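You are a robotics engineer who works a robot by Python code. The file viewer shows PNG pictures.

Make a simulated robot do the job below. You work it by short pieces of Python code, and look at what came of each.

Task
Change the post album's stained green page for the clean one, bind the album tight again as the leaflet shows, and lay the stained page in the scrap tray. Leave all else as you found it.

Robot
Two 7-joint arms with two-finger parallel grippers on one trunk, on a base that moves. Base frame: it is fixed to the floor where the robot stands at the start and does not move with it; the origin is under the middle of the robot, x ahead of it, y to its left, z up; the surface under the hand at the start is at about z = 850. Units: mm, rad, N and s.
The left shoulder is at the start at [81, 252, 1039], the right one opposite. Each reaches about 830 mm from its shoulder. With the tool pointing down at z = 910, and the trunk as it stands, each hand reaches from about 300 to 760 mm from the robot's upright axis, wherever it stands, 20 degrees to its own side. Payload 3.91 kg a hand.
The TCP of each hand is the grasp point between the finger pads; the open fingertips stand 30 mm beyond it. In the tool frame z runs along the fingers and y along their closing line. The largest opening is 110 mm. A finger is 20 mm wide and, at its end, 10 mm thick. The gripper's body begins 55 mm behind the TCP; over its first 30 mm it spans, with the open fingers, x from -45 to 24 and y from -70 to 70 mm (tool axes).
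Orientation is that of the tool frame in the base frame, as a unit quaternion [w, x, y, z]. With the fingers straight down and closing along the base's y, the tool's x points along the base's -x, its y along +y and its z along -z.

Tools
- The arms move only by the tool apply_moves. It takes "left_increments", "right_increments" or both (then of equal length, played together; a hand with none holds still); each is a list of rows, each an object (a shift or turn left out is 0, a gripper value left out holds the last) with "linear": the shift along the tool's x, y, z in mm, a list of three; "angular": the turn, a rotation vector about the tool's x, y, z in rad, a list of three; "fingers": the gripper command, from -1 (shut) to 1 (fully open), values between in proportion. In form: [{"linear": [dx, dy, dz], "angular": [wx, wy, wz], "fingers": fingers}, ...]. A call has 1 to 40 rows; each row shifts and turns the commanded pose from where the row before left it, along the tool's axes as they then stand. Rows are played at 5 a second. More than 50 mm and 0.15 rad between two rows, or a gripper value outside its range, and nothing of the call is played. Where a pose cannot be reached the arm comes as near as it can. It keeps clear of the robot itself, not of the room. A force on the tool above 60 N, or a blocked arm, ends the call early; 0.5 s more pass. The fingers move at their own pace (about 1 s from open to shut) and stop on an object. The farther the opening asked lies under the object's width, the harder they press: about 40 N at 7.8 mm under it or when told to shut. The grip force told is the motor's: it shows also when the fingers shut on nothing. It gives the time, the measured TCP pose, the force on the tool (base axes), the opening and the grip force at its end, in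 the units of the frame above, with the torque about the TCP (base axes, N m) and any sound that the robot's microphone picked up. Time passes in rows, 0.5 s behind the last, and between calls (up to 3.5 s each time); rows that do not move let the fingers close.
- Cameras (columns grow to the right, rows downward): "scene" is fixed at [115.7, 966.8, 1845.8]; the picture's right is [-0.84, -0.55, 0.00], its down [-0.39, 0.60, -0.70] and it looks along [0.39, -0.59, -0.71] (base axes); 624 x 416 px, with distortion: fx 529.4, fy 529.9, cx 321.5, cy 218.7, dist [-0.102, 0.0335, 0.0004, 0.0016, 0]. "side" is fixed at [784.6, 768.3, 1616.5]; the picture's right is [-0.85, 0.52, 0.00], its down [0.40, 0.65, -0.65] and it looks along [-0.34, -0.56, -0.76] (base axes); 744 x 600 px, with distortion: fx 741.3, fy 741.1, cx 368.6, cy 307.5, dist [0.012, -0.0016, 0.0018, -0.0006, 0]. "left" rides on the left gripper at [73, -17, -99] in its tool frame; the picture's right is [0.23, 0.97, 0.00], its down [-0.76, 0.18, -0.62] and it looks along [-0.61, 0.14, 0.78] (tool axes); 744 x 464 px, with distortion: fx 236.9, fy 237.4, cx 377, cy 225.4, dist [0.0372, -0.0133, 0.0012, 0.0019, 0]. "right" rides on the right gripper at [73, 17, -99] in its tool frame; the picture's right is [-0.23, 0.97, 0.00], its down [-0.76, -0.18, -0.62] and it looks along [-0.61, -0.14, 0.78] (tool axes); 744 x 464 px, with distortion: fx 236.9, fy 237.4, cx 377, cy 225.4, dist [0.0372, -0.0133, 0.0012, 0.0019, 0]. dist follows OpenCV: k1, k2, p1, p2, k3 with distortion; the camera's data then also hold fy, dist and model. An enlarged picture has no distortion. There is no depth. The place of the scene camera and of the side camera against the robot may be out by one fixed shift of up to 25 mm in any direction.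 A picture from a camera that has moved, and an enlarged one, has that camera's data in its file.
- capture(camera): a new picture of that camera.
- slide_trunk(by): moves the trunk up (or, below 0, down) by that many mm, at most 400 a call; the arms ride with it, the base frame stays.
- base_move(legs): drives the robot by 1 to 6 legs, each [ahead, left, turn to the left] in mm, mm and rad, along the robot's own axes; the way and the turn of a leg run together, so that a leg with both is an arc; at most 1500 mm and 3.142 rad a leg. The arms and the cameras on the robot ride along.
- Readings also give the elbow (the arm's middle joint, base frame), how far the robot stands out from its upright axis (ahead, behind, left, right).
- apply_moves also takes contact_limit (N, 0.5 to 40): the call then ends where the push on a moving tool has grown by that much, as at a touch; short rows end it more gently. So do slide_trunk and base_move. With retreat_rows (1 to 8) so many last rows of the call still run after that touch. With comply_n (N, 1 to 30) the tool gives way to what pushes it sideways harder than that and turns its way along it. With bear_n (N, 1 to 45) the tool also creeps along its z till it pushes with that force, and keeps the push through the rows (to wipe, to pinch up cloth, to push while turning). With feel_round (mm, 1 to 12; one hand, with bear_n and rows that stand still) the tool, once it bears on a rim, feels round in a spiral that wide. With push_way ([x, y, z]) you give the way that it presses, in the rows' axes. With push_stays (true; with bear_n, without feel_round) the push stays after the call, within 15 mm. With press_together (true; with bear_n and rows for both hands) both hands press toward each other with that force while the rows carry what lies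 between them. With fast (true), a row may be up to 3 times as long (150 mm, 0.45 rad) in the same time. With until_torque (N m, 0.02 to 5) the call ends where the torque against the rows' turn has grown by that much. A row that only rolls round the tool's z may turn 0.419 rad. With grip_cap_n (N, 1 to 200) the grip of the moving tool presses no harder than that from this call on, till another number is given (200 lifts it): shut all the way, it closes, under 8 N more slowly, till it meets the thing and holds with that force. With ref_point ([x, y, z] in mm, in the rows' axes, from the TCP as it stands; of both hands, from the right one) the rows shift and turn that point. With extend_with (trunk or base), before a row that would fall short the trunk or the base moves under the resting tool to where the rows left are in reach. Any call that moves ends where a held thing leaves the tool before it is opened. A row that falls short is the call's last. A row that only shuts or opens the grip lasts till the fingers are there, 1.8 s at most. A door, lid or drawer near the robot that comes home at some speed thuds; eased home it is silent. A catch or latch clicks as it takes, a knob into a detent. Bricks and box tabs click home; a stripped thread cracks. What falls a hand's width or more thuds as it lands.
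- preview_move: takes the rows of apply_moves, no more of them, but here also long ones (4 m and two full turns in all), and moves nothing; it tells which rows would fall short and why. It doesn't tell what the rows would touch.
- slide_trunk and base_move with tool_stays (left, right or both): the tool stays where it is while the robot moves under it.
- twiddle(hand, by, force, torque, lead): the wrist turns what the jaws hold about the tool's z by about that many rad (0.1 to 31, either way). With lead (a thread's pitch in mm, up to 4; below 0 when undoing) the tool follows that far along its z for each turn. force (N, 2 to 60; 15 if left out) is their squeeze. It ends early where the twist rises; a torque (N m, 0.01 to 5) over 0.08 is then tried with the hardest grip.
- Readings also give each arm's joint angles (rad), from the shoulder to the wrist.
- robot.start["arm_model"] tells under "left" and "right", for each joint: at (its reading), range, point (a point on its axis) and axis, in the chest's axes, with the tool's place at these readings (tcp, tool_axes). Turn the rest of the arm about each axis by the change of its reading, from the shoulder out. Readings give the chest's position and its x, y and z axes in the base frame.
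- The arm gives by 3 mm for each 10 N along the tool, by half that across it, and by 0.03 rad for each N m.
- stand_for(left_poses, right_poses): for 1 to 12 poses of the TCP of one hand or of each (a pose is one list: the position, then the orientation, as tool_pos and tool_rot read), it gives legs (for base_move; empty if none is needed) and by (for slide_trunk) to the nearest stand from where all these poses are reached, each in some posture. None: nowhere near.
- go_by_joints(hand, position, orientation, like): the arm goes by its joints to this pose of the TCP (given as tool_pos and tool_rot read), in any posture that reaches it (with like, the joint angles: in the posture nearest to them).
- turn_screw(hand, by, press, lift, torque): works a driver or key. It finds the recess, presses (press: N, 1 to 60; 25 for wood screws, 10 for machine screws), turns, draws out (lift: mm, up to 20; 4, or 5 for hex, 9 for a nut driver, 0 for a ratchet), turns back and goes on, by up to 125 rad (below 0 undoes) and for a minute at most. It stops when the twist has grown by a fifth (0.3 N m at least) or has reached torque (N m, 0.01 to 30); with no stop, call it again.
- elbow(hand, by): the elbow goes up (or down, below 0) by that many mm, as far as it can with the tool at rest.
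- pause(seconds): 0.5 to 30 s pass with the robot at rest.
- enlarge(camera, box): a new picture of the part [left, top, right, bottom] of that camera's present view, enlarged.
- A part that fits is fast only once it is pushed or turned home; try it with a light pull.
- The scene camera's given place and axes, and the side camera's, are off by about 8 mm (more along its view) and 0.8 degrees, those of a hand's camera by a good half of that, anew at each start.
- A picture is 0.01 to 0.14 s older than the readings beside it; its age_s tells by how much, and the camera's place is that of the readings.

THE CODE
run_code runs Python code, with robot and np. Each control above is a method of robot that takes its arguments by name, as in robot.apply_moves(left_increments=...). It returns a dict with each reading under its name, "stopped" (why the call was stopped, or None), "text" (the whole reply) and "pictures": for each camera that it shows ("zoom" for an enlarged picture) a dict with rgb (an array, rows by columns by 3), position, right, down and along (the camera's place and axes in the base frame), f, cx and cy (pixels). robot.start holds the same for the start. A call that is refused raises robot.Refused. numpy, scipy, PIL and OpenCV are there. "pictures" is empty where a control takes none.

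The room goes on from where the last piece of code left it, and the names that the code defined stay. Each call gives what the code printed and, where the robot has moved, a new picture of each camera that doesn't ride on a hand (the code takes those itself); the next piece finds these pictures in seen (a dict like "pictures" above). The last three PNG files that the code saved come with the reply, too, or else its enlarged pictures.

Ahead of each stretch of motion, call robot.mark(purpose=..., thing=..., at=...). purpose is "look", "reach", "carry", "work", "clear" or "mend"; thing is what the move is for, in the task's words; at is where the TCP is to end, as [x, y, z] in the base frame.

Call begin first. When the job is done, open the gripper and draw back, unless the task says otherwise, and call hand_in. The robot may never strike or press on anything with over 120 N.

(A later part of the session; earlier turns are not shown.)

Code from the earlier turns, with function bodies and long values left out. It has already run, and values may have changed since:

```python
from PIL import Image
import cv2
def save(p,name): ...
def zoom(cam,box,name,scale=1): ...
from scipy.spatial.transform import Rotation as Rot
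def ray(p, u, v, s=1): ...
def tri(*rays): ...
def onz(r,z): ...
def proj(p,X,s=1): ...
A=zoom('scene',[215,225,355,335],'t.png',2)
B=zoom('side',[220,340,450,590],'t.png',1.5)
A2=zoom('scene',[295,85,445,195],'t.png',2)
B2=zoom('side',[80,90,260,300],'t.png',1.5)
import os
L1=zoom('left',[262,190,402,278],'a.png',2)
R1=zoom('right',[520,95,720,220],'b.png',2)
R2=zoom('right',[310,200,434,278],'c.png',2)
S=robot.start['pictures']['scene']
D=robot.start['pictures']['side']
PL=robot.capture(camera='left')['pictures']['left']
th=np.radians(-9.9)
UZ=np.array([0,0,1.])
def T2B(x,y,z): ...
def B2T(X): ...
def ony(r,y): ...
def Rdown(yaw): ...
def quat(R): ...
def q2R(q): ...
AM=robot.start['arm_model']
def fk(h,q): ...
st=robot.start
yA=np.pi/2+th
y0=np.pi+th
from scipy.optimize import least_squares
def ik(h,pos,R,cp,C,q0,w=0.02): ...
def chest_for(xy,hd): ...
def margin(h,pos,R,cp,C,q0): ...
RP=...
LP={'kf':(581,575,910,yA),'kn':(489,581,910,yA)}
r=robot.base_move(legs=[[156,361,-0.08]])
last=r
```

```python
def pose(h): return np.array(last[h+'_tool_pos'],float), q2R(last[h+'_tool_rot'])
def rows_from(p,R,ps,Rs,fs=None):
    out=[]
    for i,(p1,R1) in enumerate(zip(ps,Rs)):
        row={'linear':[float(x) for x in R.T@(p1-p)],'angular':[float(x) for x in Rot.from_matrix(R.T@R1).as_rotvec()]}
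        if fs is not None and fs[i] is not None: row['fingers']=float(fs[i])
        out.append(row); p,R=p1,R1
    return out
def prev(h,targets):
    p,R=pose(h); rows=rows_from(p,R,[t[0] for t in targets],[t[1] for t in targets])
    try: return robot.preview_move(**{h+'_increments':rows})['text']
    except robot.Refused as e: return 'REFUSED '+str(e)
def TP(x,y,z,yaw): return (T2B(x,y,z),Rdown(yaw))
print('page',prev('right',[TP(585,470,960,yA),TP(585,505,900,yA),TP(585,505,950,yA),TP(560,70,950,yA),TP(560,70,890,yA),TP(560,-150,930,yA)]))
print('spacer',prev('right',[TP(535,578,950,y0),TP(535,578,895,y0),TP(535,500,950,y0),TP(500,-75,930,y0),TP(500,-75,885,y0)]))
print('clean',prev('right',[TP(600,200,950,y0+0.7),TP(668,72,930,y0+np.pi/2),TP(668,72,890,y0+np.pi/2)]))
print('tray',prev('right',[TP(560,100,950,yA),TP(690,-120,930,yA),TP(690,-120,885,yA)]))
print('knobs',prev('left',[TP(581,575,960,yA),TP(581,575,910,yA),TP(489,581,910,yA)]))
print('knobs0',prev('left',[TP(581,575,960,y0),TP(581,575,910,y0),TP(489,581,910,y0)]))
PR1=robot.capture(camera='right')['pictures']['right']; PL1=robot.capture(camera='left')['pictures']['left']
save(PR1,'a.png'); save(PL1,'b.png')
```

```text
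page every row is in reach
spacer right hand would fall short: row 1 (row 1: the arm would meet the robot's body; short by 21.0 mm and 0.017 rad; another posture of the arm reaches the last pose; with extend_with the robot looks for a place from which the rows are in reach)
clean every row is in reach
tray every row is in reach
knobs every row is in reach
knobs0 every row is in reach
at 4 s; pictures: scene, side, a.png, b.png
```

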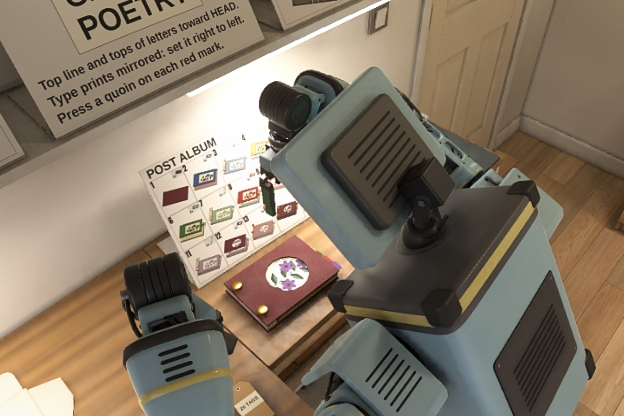

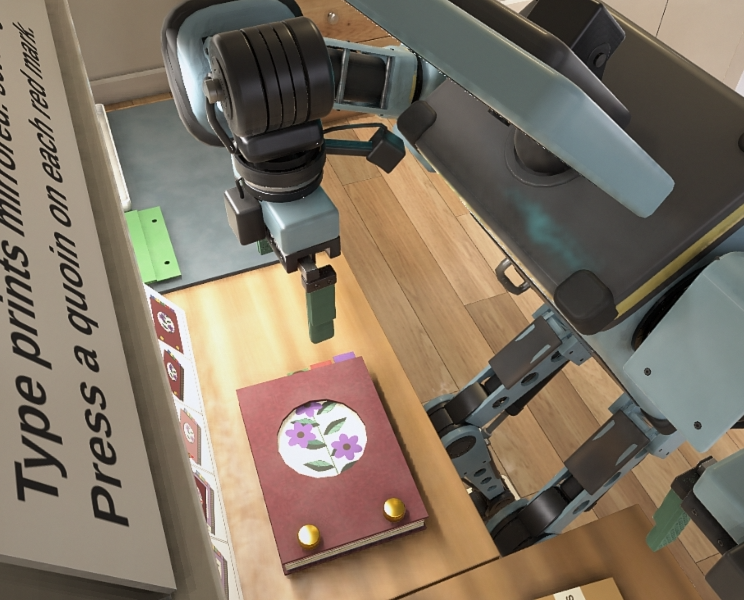

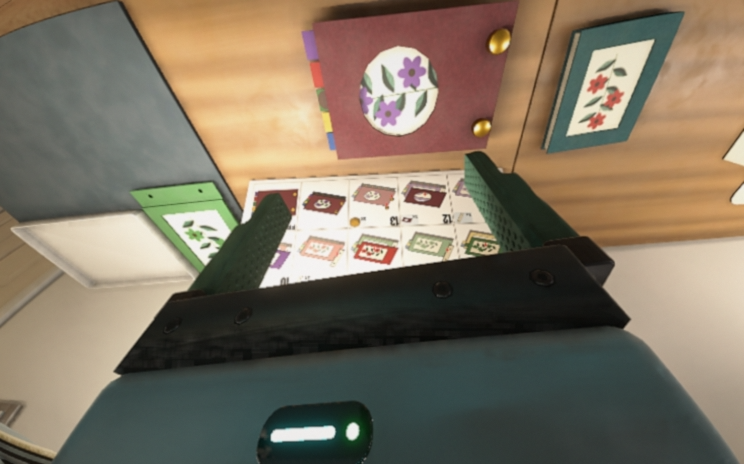

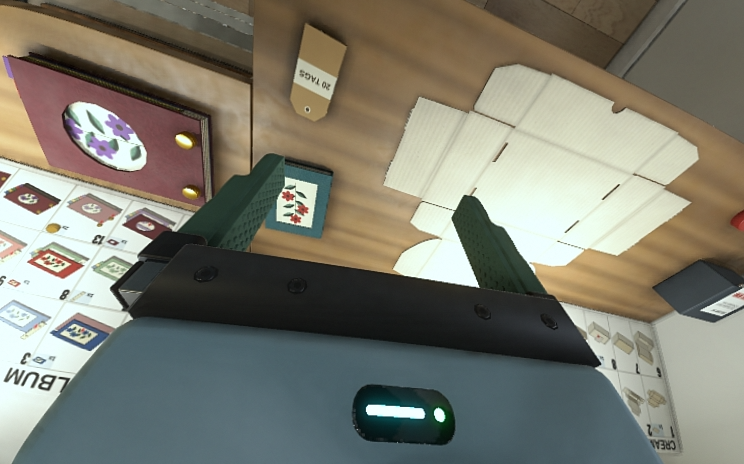

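```python
from scipy import ndimage as ndi
SZ={'scene':(624,416),'side':(744,600),'left':(744,464),'right':(744,464)}
CORR={c:np.zeros(6) for c in SZ}
def corr(p,cam,c=None):
    c=CORR[cam] if c is None else c
    M=np.column_stack([p['right'],p['down'],p['along']]); U,_,Vt=np.linalg.svd(M); M=U@Vt
    q=dict(p); M2=M@Rot.from_rotvec(c[3:]).as_matrix()
    q['position']=np.array(p['position'])+M@c[:3]; q['right'],q['down'],q['along']=M2.T
    return q
def zoomat(cam,X,full=None,k=6):
    if full is None: full=robot.capture(camera=cam)['pictures'][cam]
    u,v=proj(corr(full,cam),X)[0]; W,H=SZ[cam]; w,h=W/k,H/k
    l=int(np.clip(u-w/2,0,W-w)); t=int(np.clip(v-h/2,0,H-h))
    p=robot.enlarge(camera=cam,box=[l,t,int(l+w),int(t+h)])['pictures']['zoom']; p['cam']=cam
    return p
def blob(p,uv,rad=25,tol=None):
    # region grow of flat colour near uv ; returns centroid
    im=cv2.GaussianBlur(p['rgb'].astype(np.float32),(0,0),0.8)
    u,v=int(round(uv[0])),int(round(uv[1]))
    R_,G_,B_=im[...,0],im[...,1],im[...,2]
    m=(R_>=G_)&(G_>=B_-2)&(R_<125)&(G_>0.55*R_)
    m=ndi.binary_opening(m,iterations=1)
    lab,n=ndi.label(m); best=None
    for i in range(1,n+1):
        ys,xs=np.nonzero(lab==i)
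        if len(ys)<15 or len(ys)>9000: continue
        c=np.array([xs.mean(),ys.mean()]); d=np.linalg.norm(c-uv)
        if d<rad and (best is None or d<best[0]): best=(d,c,len(ys))
    return None if best is None else best[1]
def mosaic(items,name,half=60,sc=2,cols=6):
    tiles=[]
    for p,uv,lab in items:
        im=np.pad(p['rgb'],((half*2,half*2),(half*2,half*2),(0,0)))
        u,v=int(round(uv[0])),int(round(uv[1]))
        t=cv2.resize(im[v+half:v+3*half,u+half:u+3*half],None,fx=sc,fy=sc,interpolation=cv2.INTER_CUBIC).copy()
        c=((uv[0]-u+half+0.5)*sc-0.5,(uv[1]-v+half+0.5)*sc-0.5)
        cv2.drawMarker(t,(int(round(c[0])),int(round(c[1]))),(0,255,255),cv2.MARKER_CROSS,9,1)
        cv2.putText(t,lab,(2,14),0,0.45,(255,255,0),1); tiles.append(t)
    while len(tiles)%cols: tiles.append(np.zeros_like(tiles[0]))
    Image.fromarray(np.vstack([np.hstack(tiles[i:i+cols]) for i in range(0,len(tiles),cols)])).save(name)
OBS=[]  # (cam,p,name,uv)
def addobs(cam,p,name,uv,s=1,auto=False,rad=12):
    uv=(np.array(uv,float)+0.5)/s-0.5
    if auto:
        b=blob(p,uv,rad)
        if b is None: print('miss',cam,name); return
        uv=b
    OBS.append((cam,p,name,uv))
for cam,p,s,d in (('scene',A,2,{'fl1':(633,308),'fl2':(654,444)}),('side',B,1.5,{'fl1':(433,343),'fl2':(600,386)}),('left',L1,2,{'fl1':(565,731),'fl2':(782,640)}),('right',R1,2,{'fl1':(669,622),'fl2':(958,422)}),
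                  ('right',R2,2,{'g1':(695,703)}),('scene',A2,2,{'g1':(421,549),'g2':(286,568),'g3':(247,506)})):
    for k,uv in d.items(): addobs(cam,p,k,uv,s,True)
for cam,p,s,d in (('scene',A2,2,{'h1':(483,743),'h2':(640,627),'pc1':(457,797),'pc2':(715,608)}),('side',B2,1.5,{'h1':(544,742),'h2':(490,562),'pc1':(605,797),'pc2':(512,500)}),('right',R2,2,{'h1':(1081,297),'h2':(520,315),'pc1':(1267,226),'pc2':(330,259)}),
   ('scene',A,2,{'cfs':(166,440),'cns':(492,755),'cnt':(1034,340),'cft':(701,71)}),('side',B,1.5,{'cfs':(367,811),'cns':(897,639),'cnt':(655,58),'cft':(198,181)}),('left',L1,2,{'cnt':(286,268),'cns':(1392,657)}),('right',R1,2,{'cnt':(585,140),'cfs':(1146,854)})):
    for k,uv in d.items(): addobs(cam,p,k,uv,s)
mosaic([(p,uv,c+' '+n) for c,p,n,uv in OBS],'a.png',half=25,sc=3,cols=9)
R3=zoom('right',[290,0,530,165],'b.png',2)
L3=zoom('left',[0,45,230,215],'c.png',2)
```

```text
at 4 s; pictures: a.png, b.png, c.png
```

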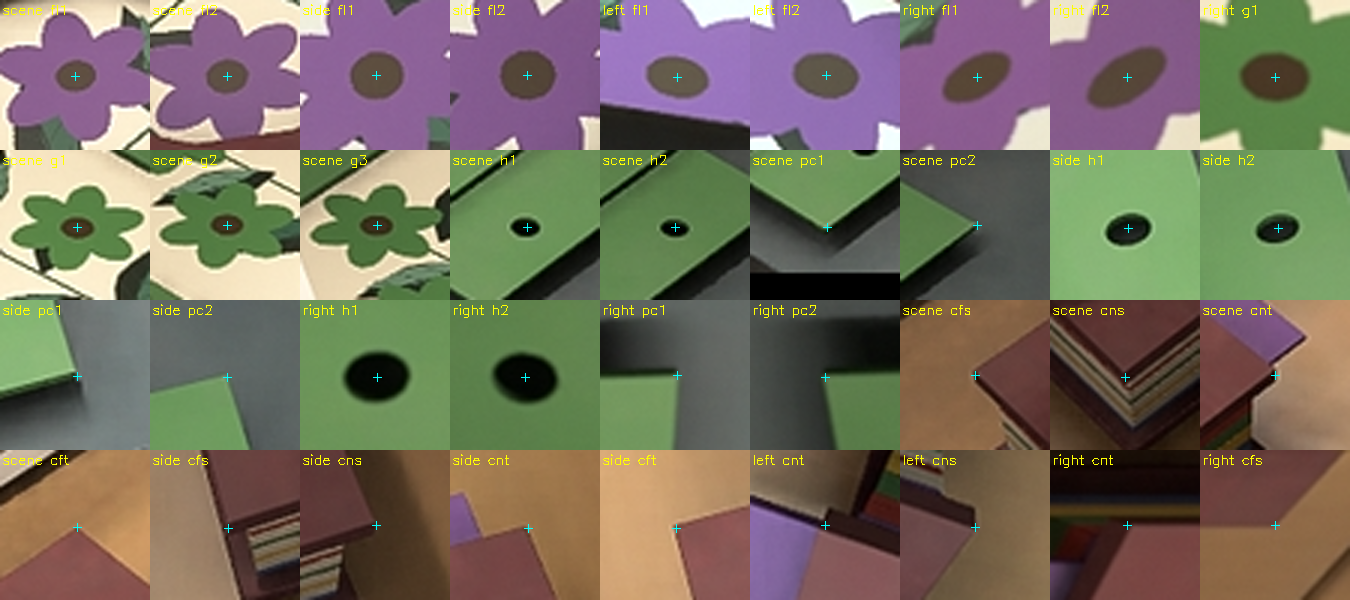

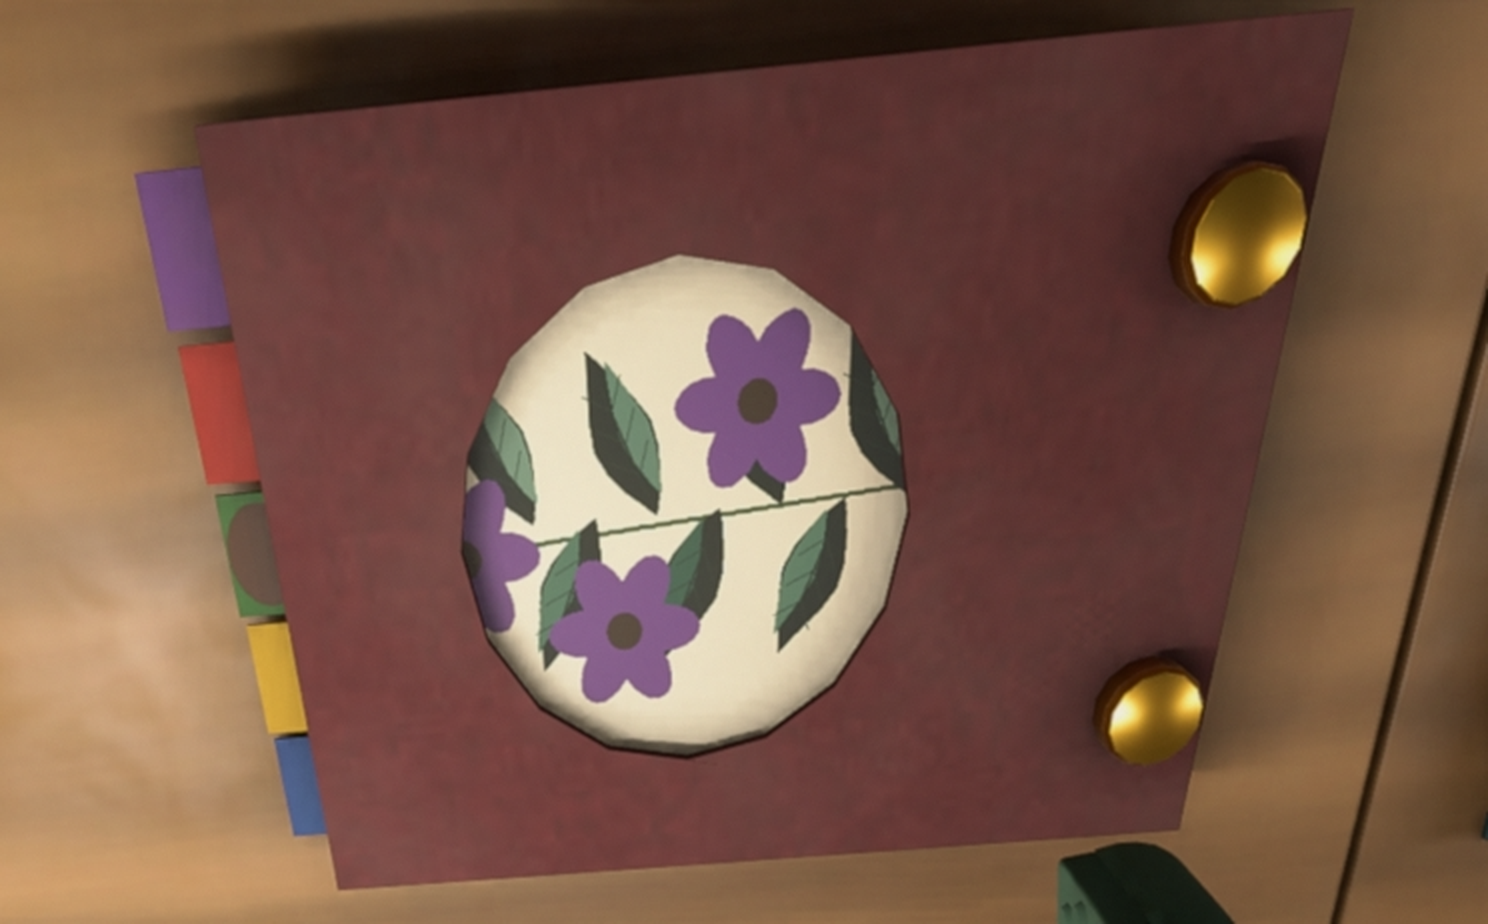

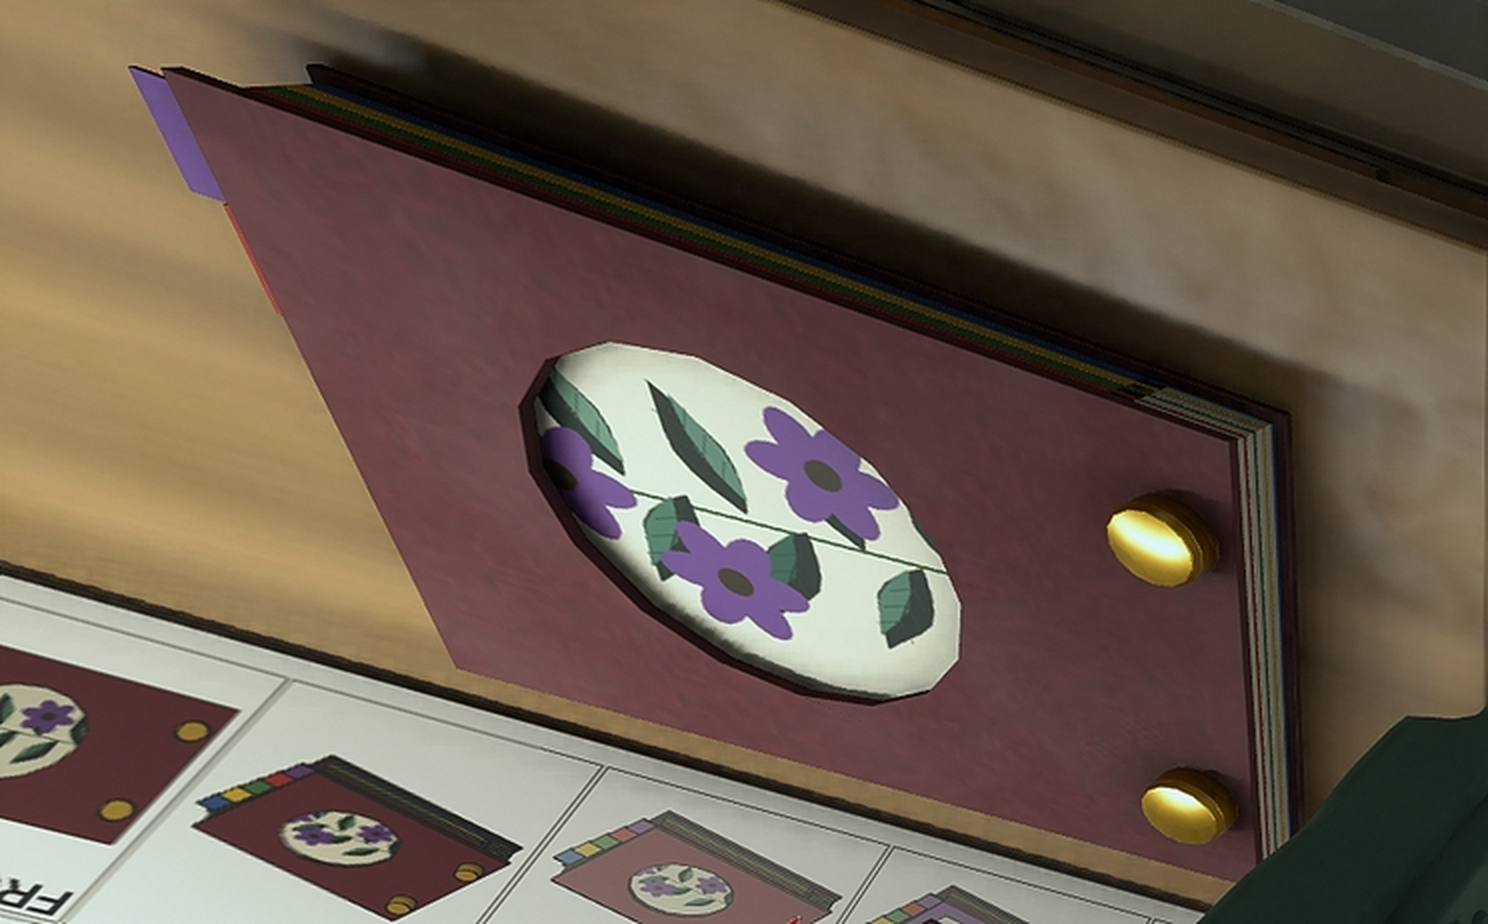

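```python
for k,uv in {'fl1':(624,631),'fl2':(757,401)}.items(): addobs('right',R3,k,uv,2,True)
for k,uv in {'cnt':(197,127),'cns':(1353,9),'cfs':(1179,829),'cft':(338,889)}.items(): addobs('right',R3,k,uv,2)
for k,uv in {'fl1':(735,580),'fl2':(823,476)}.items(): addobs('left',L3,k,uv,2,True)
for k,uv in {'cnt':(161,69),'cns':(1230,441),'cft':(457,668)}.items(): addobs('left',L3,k,uv,2)
R4=zoom('right',[120,170,244,280],'t1.png',1)
R5=zoom('right',[535,10,690,160],'t2.png',1)
L4=zoom('left',[240,150,364,245],'t3.png',1)
S4=zoom('scene',[135,300,240,380],'t4.png',1)
def pad(im,w=744,h=464): 
    o=np.zeros((h,w,3),np.uint8); o[:im.shape[0],:im.shape[1]]=im[:h,:w]; return o
Image.fromarray(np.vstack([np.hstack([pad(R4['rgb']),pad(R5['rgb'])]),np.hstack([pad(L4['rgb']),pad(S4['rgb'])])])).save('a.png')
for f in ('t1','t2','t3','t4'): os.remove(f+'.png')
print([p['rgb'].shape for p in (R4,R5,L4,S4)])
```

```text
[(462, 744, 3), (462, 744, 3), (462, 744, 3), (414, 624, 3)]
at 4 s; pictures: a.png
```

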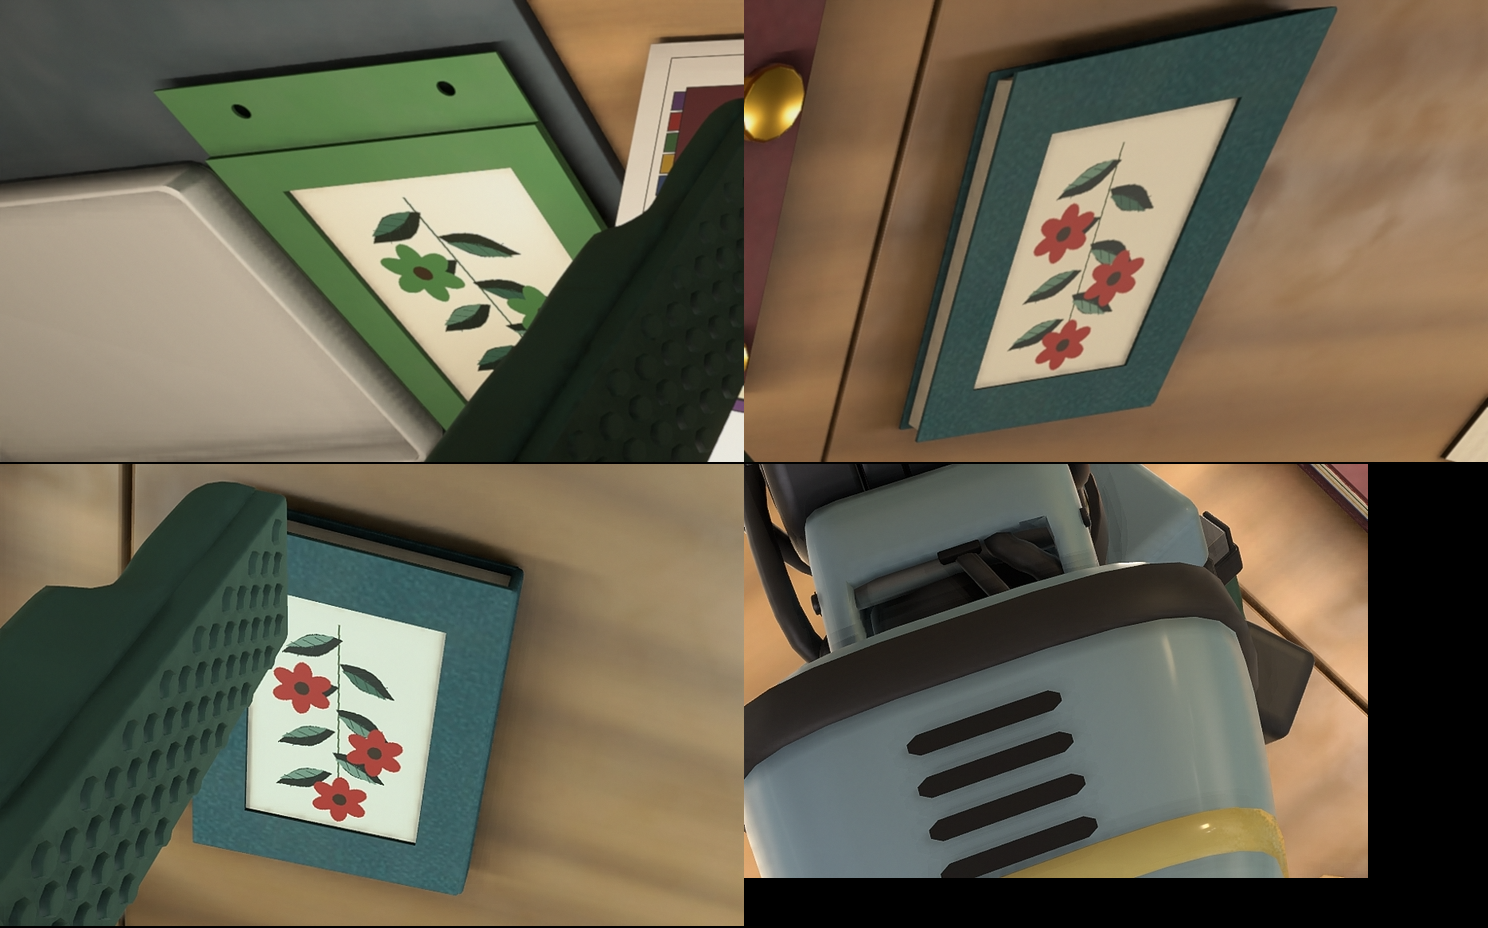

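```python
addobs('right',R4,'g1',(423,273),1,True)
for k,uv in {'h1':(446,88.5),'h2':(241,111),'pc1':(496,53),'pc2':(155,91)}.items(): addobs('right',R4,k,uv)
for k,uv in {'r1':(1065-744,234),'r2':(1114-744,278),'r3':(1063-744,345)}.items(): addobs('right',R5,k,uv,1,True,6)
for k,uv in {'r1':(302,688-464),'r2':(374,753-464),'r3':(339,799-464)}.items(): addobs('left',L4,k,uv,1,True,6)
def bundle(verbose=True,fixed={},extra=None):
    names=sorted({n for _,_,n,_ in OBS if sum(o[2]==n for o in OBS)>=2})
    obs=[o for o in OBS if o[2] in names]
    views={}
    for c,p,n,uv in obs:
        if c in('left','right'): views.setdefault((c,)+tuple(np.round(p['position'],0)),len(views))
    cams=list(SZ)
    pre=[]
    for c,p,n,uv in obs:
        q=corr(p,c,np.zeros(6)); M=np.column_stack([q['right'],q['down'],q['along']])
        d=M.T@ray(p,*uv)[1]
        pre.append((cams.index(c),names.index(n),views.get((c,)+tuple(np.round(p['position'],0)),-1),np.array(p['position']),M,d))
    X0=np.array([tri(*[ray(corr(p,c),*uv) for c,p,m,uv in obs if m==n])[0] for n in names])
    nv=len(views)
    def un(x): return x[:24].reshape(4,6),x[24:27],x[27:27+6*nv].reshape(nv,6),x[27+6*nv:].reshape(-1,3)
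    def f(x):
        cc,sh,vv,X=un(x); res=[]
        Rc=[Rot.from_rotvec(c[3:]).as_matrix() for c in cc]; Rv=[Rot.from_rotvec(v[3:]).as_matrix() for v in vv]
        for ci,ni,vi,o,M,d in pre:
            o2=o+M@cc[ci,:3]; d2=M@Rc[ci]@d
            if ci<2: o2=o2+sh
            else: o2=o2+vv[vi,:3]; d2=Rv[vi]@d2
            w=X[ni]-o2; res.append(np.cross(w,d2)/0.25)
        pr=[cc[:2,:3].ravel()/6,cc[:2,3:].ravel()/0.009,cc[2:,:3].ravel()/3,cc[2:,3:].ravel()/0.006,sh/12,vv[:,:3].ravel()/0.3,vv[:,3:].ravel()/0.001]
        for n,(ax,val,sg) in fixed.items(): pr.append([(X[names.index(n),ax]-val)/sg])
        if extra: pr.append(extra(dict(zip(names,X))))
        return np.concatenate(res+pr)
    s=least_squares(f,np.r_[np.zeros(27+6*nv),X0.ravel()],x_scale='jac')
    cc,sh,vv,X=un(s.x)
    for i,c in enumerate(cams):
        CORR[c]=cc[i].copy()
        if i<2:
            q=corr(robot.start['pictures'][c],c,np.zeros(6)); CORR[c][:3]+=np.column_stack([q['right'],q['down'],q['along']]).T@sh
    e=np.linalg.norm(s.fun[:3*len(pre)].reshape(-1,3),axis=1)*0.25
    if verbose:
        for c in cams: print(c,CORR[c][:3],np.degrees(CORR[c][3:]))
        print('rms',np.sqrt((e**2).mean()),[(obs[i][0],obs[i][2],round(e[i],2)) for i in np.argsort(-e)[:5]]); print('views',np.c_[vv[:,:3],vv[:,3:]*1000])
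    return dict(zip(names,X))
flat=lambda P:[(P['cfs'][2]-P['cns'][2])/0.2,(P['cft'][2]-P['cns'][2])/0.2,(P['cnt'][2]-P['cns'][2])/0.2,(P['h1'][2]-P['h2'][2])/0.2]
PT=bundle(extra=flat)
for k,v in PT.items(): print(k,v,B2T(v))
print(np.linalg.norm(PT['cfs']-PT['cns']),np.linalg.norm(PT['cns']-PT['cnt']),np.linalg.norm(PT['h1']-PT['h2']),np.linalg.norm(PT['pc1']-PT['pc2']))
```

```text
scene [ 4.12  3.36 16.27] [-0.28 -0.2  -0.02]
side [-2.17  5.49 22.48] [-0.27  0.24  0.  ]
left [-1.2  -0.19 -3.3 ] [-0.47  0.13  0.04]
right [3.14 0.03 1.93] [ 0.05 -0.05 -0.38]
rms 0.2191977705071676 [('side', 'pc1', np.float64(0.61)), ('scene', 'pc1', np.float64(0.54)), ('scene', 'cfs', np.float64(0.43)), ('left', 'cnt', np.float64(0.42)), ('scene', 'cnt', np.float64(0.42))]
views [[-0.18 -0.04 -0.03 -0.29  0.96  0.24]
 [ 0.12  0.04  0.24 -0.58 -0.63  1.12]
 [-0.1  -0.01 -0.25  0.51  0.65 -0.99]
 [ 0.16  0.01  0.06  0.31 -1.2  -0.22]]
cfs [703.22 475.17 879.27] [611.05 589.   879.27]
cft [655.33 264.39 879.32] [600.11 373.13 879.32]
cns [553.17 509.35 879.28] [457.36 596.88 879.28]
cnt [505.3  298.81 879.15] [446.4  381.23 879.15]
fl1 [618.15 352.76 872.85] [548.3  453.78 872.85]
fl2 [581.94 392.7  873.03] [505.75 486.91 873.03]
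g1 [722.06 -67.96 864.62] [722.99  57.2  864.62]
h1 [643.95  15.44 865.31] [631.71 125.92 865.31]
h2 [628.01 -73.27 865.23] [631.25  35.79 865.23]
pc1 [636.5   46.35 865.19] [619.05 155.1  865.19]
pc2 [610.38 -99.6  864.51] [618.41   6.83 864.51]
r1 [665.91 612.61 866.07] [550.67 717.97 866.07]
r2 [691.19 637.36 866.08] [571.32 746.71 866.08]
r3 [715.51 622.93 865.95] [597.76 736.68 865.95]
153.89188091905527 215.91942026012052 90.13415177180893 148.26903391755005
at 4 s; pictures: none, as the robot has not moved
```

```python
def cray(cam,p,u,v,s=1): return ray(corr(p,cam),u,v,s)
AO=PT['cns'].copy(); AO[2]=0
AU=(PT['cnt']-PT['cns']+PT['cft']-PT['cfs']); AU[2]=0; AU/=np.linalg.norm(AU); AV=np.cross(UZ,AU)
print(AU,AV,np.degrees(np.arctan2(AV[1],AV[0])))
def A2B(u,v,z): return AO+u*AU+v*AV+z*UZ
def B2A(X): return np.array([(X-AO)@AU,(X-AO)@AV,X[2]])
print('far',B2A(tri(cray('scene',A,267,447,2),cray('side',B,464,705,1.5),cray('right',R3,1156,715,2),cray('left',L3,1181,813,2))[0]))
print('near',B2A(tri(cray('scene',A,458,628,2),cray('side',B,772,605,1.5),cray('right',R3,1248,234,2),cray('left',L3,1152,548,2))[0]))
for uv in [(680,254),(776,269),(850,325),(899,412),(910,510),(887,609),(837,684),(769,737),(689,758),(608,747),(538,707),(485,637),(461,550),(467,455),(510,358),(584,289)]: print(B2A(onz(cray('right',R3,*uv,2),879.3)),end=' ')
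print()
for uv in [(303,22),(347,45),(325,118),(291,100),(334,170),(322,237),(384,186),(252,60),(250,160)]: print(uv,B2T(onz(cray('left',PL1,*uv),850)))
for uv in [(989,72),(918,441),(1336,7)]: print(B2T(onz(cray('right',R5,uv[0]-744,uv[1]),866)))
def smooth(n): 
    t=np.arange(1,n+1)/n; return 0.5*(t*t*(3-2*t))+0.5*(0.5-0.5*np.cos(np.pi*t))
def path(p,R,wps,n=None,step=38,astep=0.125,rnd=25):
    # wps: list of (pos,R); corners rounded; eased
    P=[p]+[w[0] for w in wps]; RR=[R]+[w[1] for w in wps]
    rv=[Rot.from_matrix(RR[i+1]@RR[i].T).as_rotvec() for i in range(len(wps))]
    L=[max(np.linalg.norm(P[i+1]-P[i]),np.linalg.norm(rv[i])*step/astep,1e-3) for i in range(len(wps))]
    cs=np.r_[0,np.cumsum(L)]
    def at(s):
        s=np.clip(s,0,cs[-1]); i=min(np.searchsorted(cs,s,side='right')-1,len(L)-1); t=(s-cs[i])/L[i]
        return P[i]+t*(P[i+1]-P[i]),Rot.from_rotvec(rv[i]*t).as_matrix()@RR[i]
    if n is None: n=max(2,int(np.ceil(cs[-1]*1.3/step)))
    t=np.arange(1,n+1)/n; a=0.22
    e=np.where(t<a,t*t/(2*a*(1-a)),np.where(t>1-a,1-(1-t)**2/(2*a*(1-a)),(t-a/2)/(1-a)))
    ps=[];Rs=[]
    for s in e*cs[-1]:
        w=min(rnd,s,cs[-1]-s); ps.append(np.mean([at(s+d)[0] for d in np.linspace(-w,w,9)],0)); Rs.append(at(s)[1])
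    return ps,Rs
def g2f(g): return float(np.clip(g/55-1,-1,1))
def show(r,hs=('left','right')):
    print('t',r['time'],'stopped:',r['stopped'])
    for h in hs:
        p=np.array(r[h+'_tool_pos']); R=q2R(r[h+'_tool_rot'])
        print(' ',h,p,'A',B2A(p),'yawA %.2f'%np.degrees(np.arctan2(R[:,0]@AV,R[:,0]@AU)),'tilt',np.degrees([R[:,2]@AU,R[:,2]@AV]),'F',r[h+'_contact_force'],'T',r[h+'_ft_torque'],'gap',r[h+'_finger_gap'],'grip',r[h+'_grip_force'],'q',np.array(r[h+'_joint angles']))
    known=('time','left_','right_','trunk','robot x','stands','chest')
    for l in r['text'].split('\n'):
        if not l.startswith(known): print('  >>',l)
def plan(h,wps,gap=None,n=None,gap_at=0,**kw):
    p,R=pose(h); ps,Rs=path(p,R,wps,n,**kw); fs=[None]*len(ps)
    if gap is not None: fs[min(gap_at,len(ps)-1)]=g2f(gap)
    return rows_from(p,R,ps,Rs,fs)
def run(left=None,right=None,quiet=False,**kw):
    global last
    a={}
    if left is not None: a['left_increments']=left
    if right is not None: a['right_increments']=right
    last=robot.apply_moves(**a,**kw)
    if not quiet: show(last,[h for h in('left','right') if h+'_increments' in a])
    return last
aV=np.arctan2(AV[1],AV[0]); Y0=aV+np.pi; YA=aV+np.pi/2
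rl=plan('left',[(A2B(15.5,122,955),Rdown(Y0))],gap=42,n=12); rr=plan('right',[(A2B(196,77,935),Rdown(Y0))],gap=0,n=12)
print(robot.preview_move(left_increments=rl,right_increments=rr)['text'])
```

```text
[-0.22 -0.98  0.  ] [ 0.98 -0.22  0.  ] -12.804919016177632
far [ 15.71 121.71 890.16]
near [ 15.66  32.03 890.83]
[123.96  27.11 879.3 ] [104.69  31.   879.3 ] [ 89.27  41.51 879.3 ] [ 78.    57.68 879.3 ] [ 74.11  76.54 879.3 ] [ 77.7   96.58 879.3 ] [ 88.37 112.35 879.3 ] [104.31 123.55 879.3 ] [123.88 127.17 879.3 ] [143.66 123.03 879.3 ] [159.98 112.33 879.3 ] [170.99  95.69 879.3 ] [174.36  77.05 879.3 ] [170.81  58.69 879.3 ] [159.75  41.9  879.3 ] [143.57  31.36 879.3 ] 
(303, 22) [310.32 709.29 850.  ]
(347, 45) [314.29 763.74 850.  ]
(325, 118) [406.77 753.62 850.  ]
(291, 100) [398.84 704.05 850.  ]
(334, 170) [483.66 783.52 850.  ]
(322, 237) [641.27 791.93 850.  ]
(384, 186) [485.44 874.48 850.  ]
(252, 60) [368.42 652.5  850.  ]
(250, 160) [510.64 649.66 850.  ]
[491.02 667.99 866.  ]
[637.26 685.7  866.  ]
[487.45 784.46 866.  ]
every row is in reach
at 4 s; pictures: scene, side
```

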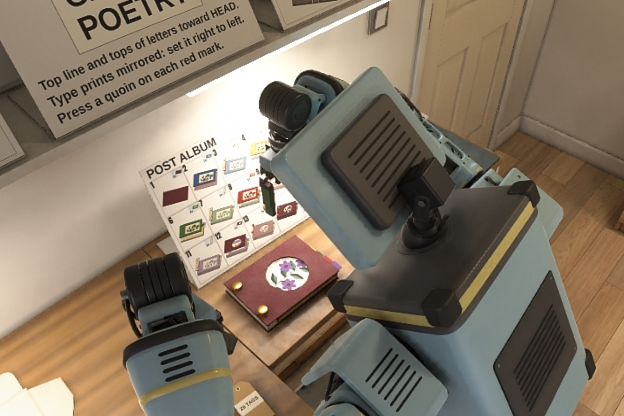

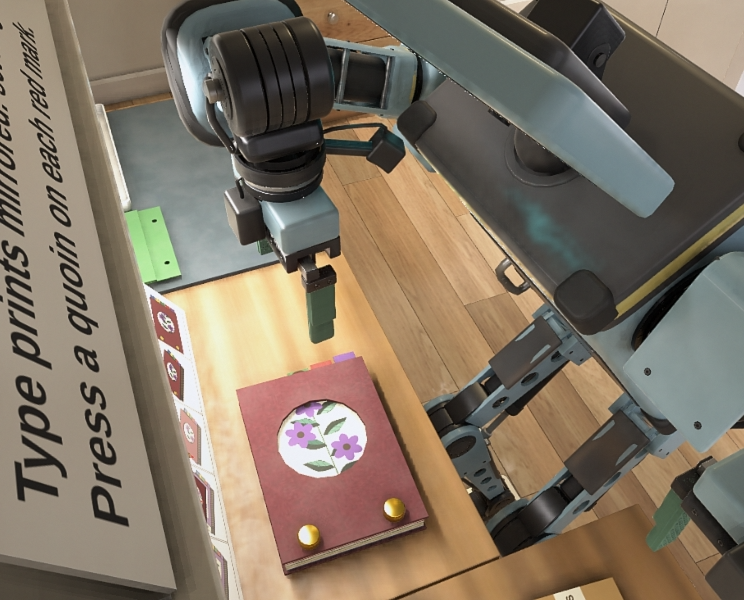

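```python
robot.mark(purpose='reach',thing='far knob of the album',at=list(A2B(15.6,122,945)))
rl=plan('left',[(A2B(5,115,990),Rdown(Y0)),(A2B(15.6,122,945),Rdown(Y0))],gap=42,n=12); rr=plan('right',[(A2B(196,77,925),Rdown(Y0))],gap=6,n=12)
run(left=rl,right=rr)
PL2=robot.capture(camera='left')['pictures']['left']; PR2=robot.capture(camera='right')['pictures']['right']
Image.fromarray(PL2['rgb']).resize((1488,928),Image.LANCZOS).save('a.png');Image.fromarray(PR2['rgb']).resize((1488,928),Image.LANCZOS).save('b.png')
```

```text
t 6.7 stopped: None
  left [670.9 468.5 945.1] A [ 13.75 123.86 945.1 ] yawA -90.05 tilt [0.11 0.01] F [-0.5, 0.2, -0.8] T [0.0, 0.0, 0.0] gap 41.9 grip 0.0 q [-0.45  2.55  1.19  1.86  1.98 -1.39  0.99]
  right [586.1 301.7 924.1] A [195.19  78.13 924.1 ] yawA -89.60 tilt [0. 0.] F [-0.3, -0.6, -0.9] T [-0.02, -0.03, 0.03] gap 5.6 grip 0.0 q [ 2.38  0.33 -1.57  1.93  1.79 -1.56  1.74]
  >> left joints allow a turn about the tool's z of: [4.014, -1.92]
  >> right joints allow a turn about the tool's z of: [1.571, -4.712]
at 7 s; pictures: scene, side, a.png, b.png
```

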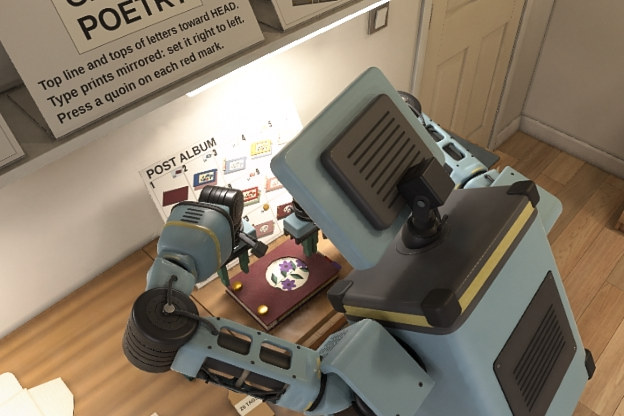

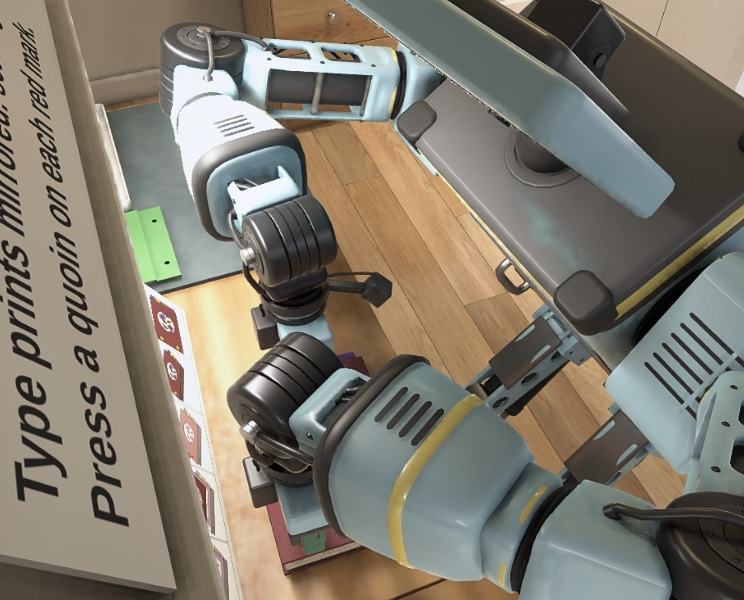

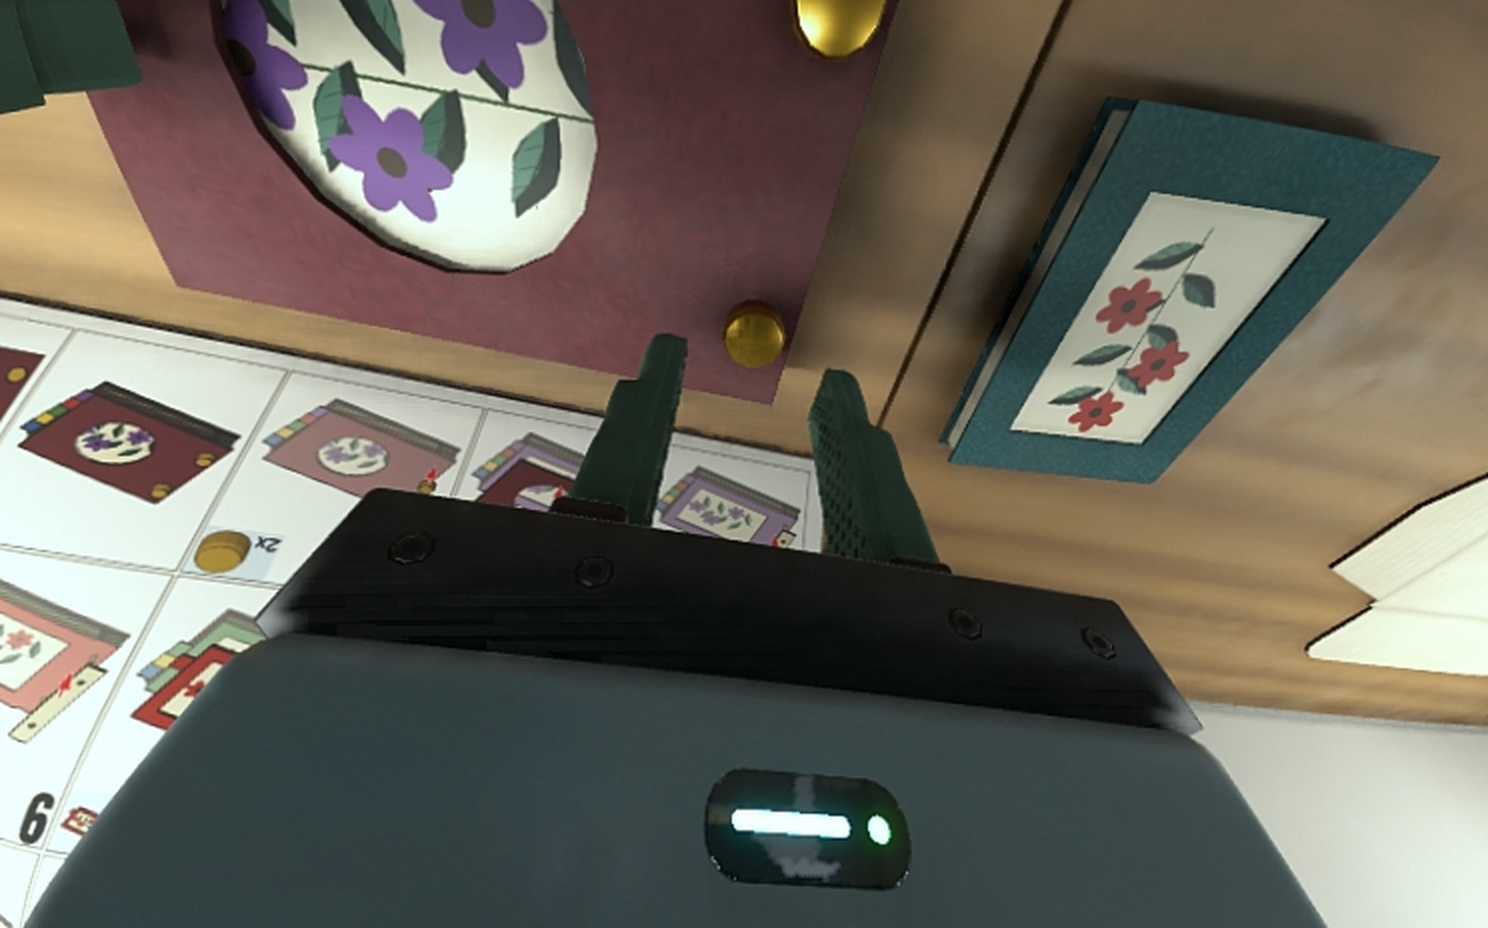

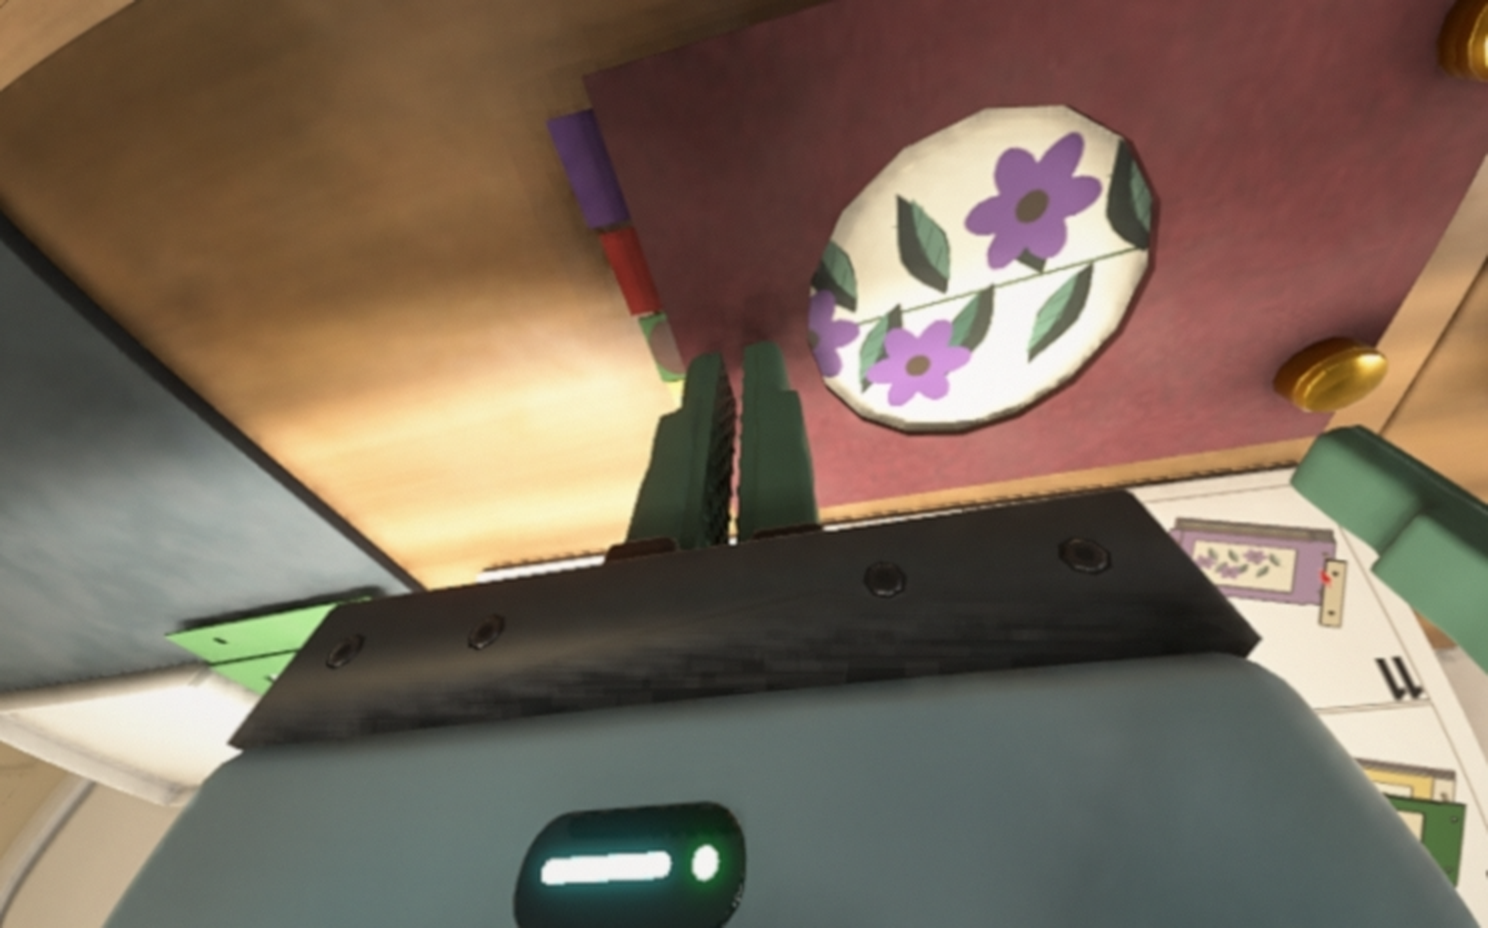

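```python
def autoobs(cam,names,full=None,rad=40):
    full=full or robot.capture(camera=cam)['pictures'][cam]; items=[]
    for n in names:
        p=zoomat(cam,PT[n],full); uv=proj(corr(p,cam),PT[n])[0]
        b=blob(p,uv,rad)
        if b is None: print('miss',cam,n); items.append((p,np.clip(uv,0,460),n+' miss')); continue
        OBS.append((cam,p,n,b)); items.append((p,b,cam+' '+n)); print(cam,n,b-uv)
    return items
it=autoobs('left',['fl1','r1','r2','r3'],PL2)+autoobs('right',['fl1','fl2'],PR2)
mosaic(it,'a.png',half=70,sc=1,cols=6)
L5=zoom('left',[315,130,439,210],'b.png',2)
R6=zoom('right',[270,20,394,98],'c.png',1)
```

```text
left fl1 [17.25  4.46]
miss left r1
left r2 [-13.84  24.63]
left r3 [7.21 0.05]
right fl1 [ 2.98 -6.58]
right fl2 [  6.83 -10.6 ]
at 7 s; pictures: a.png, b.png, c.png
```

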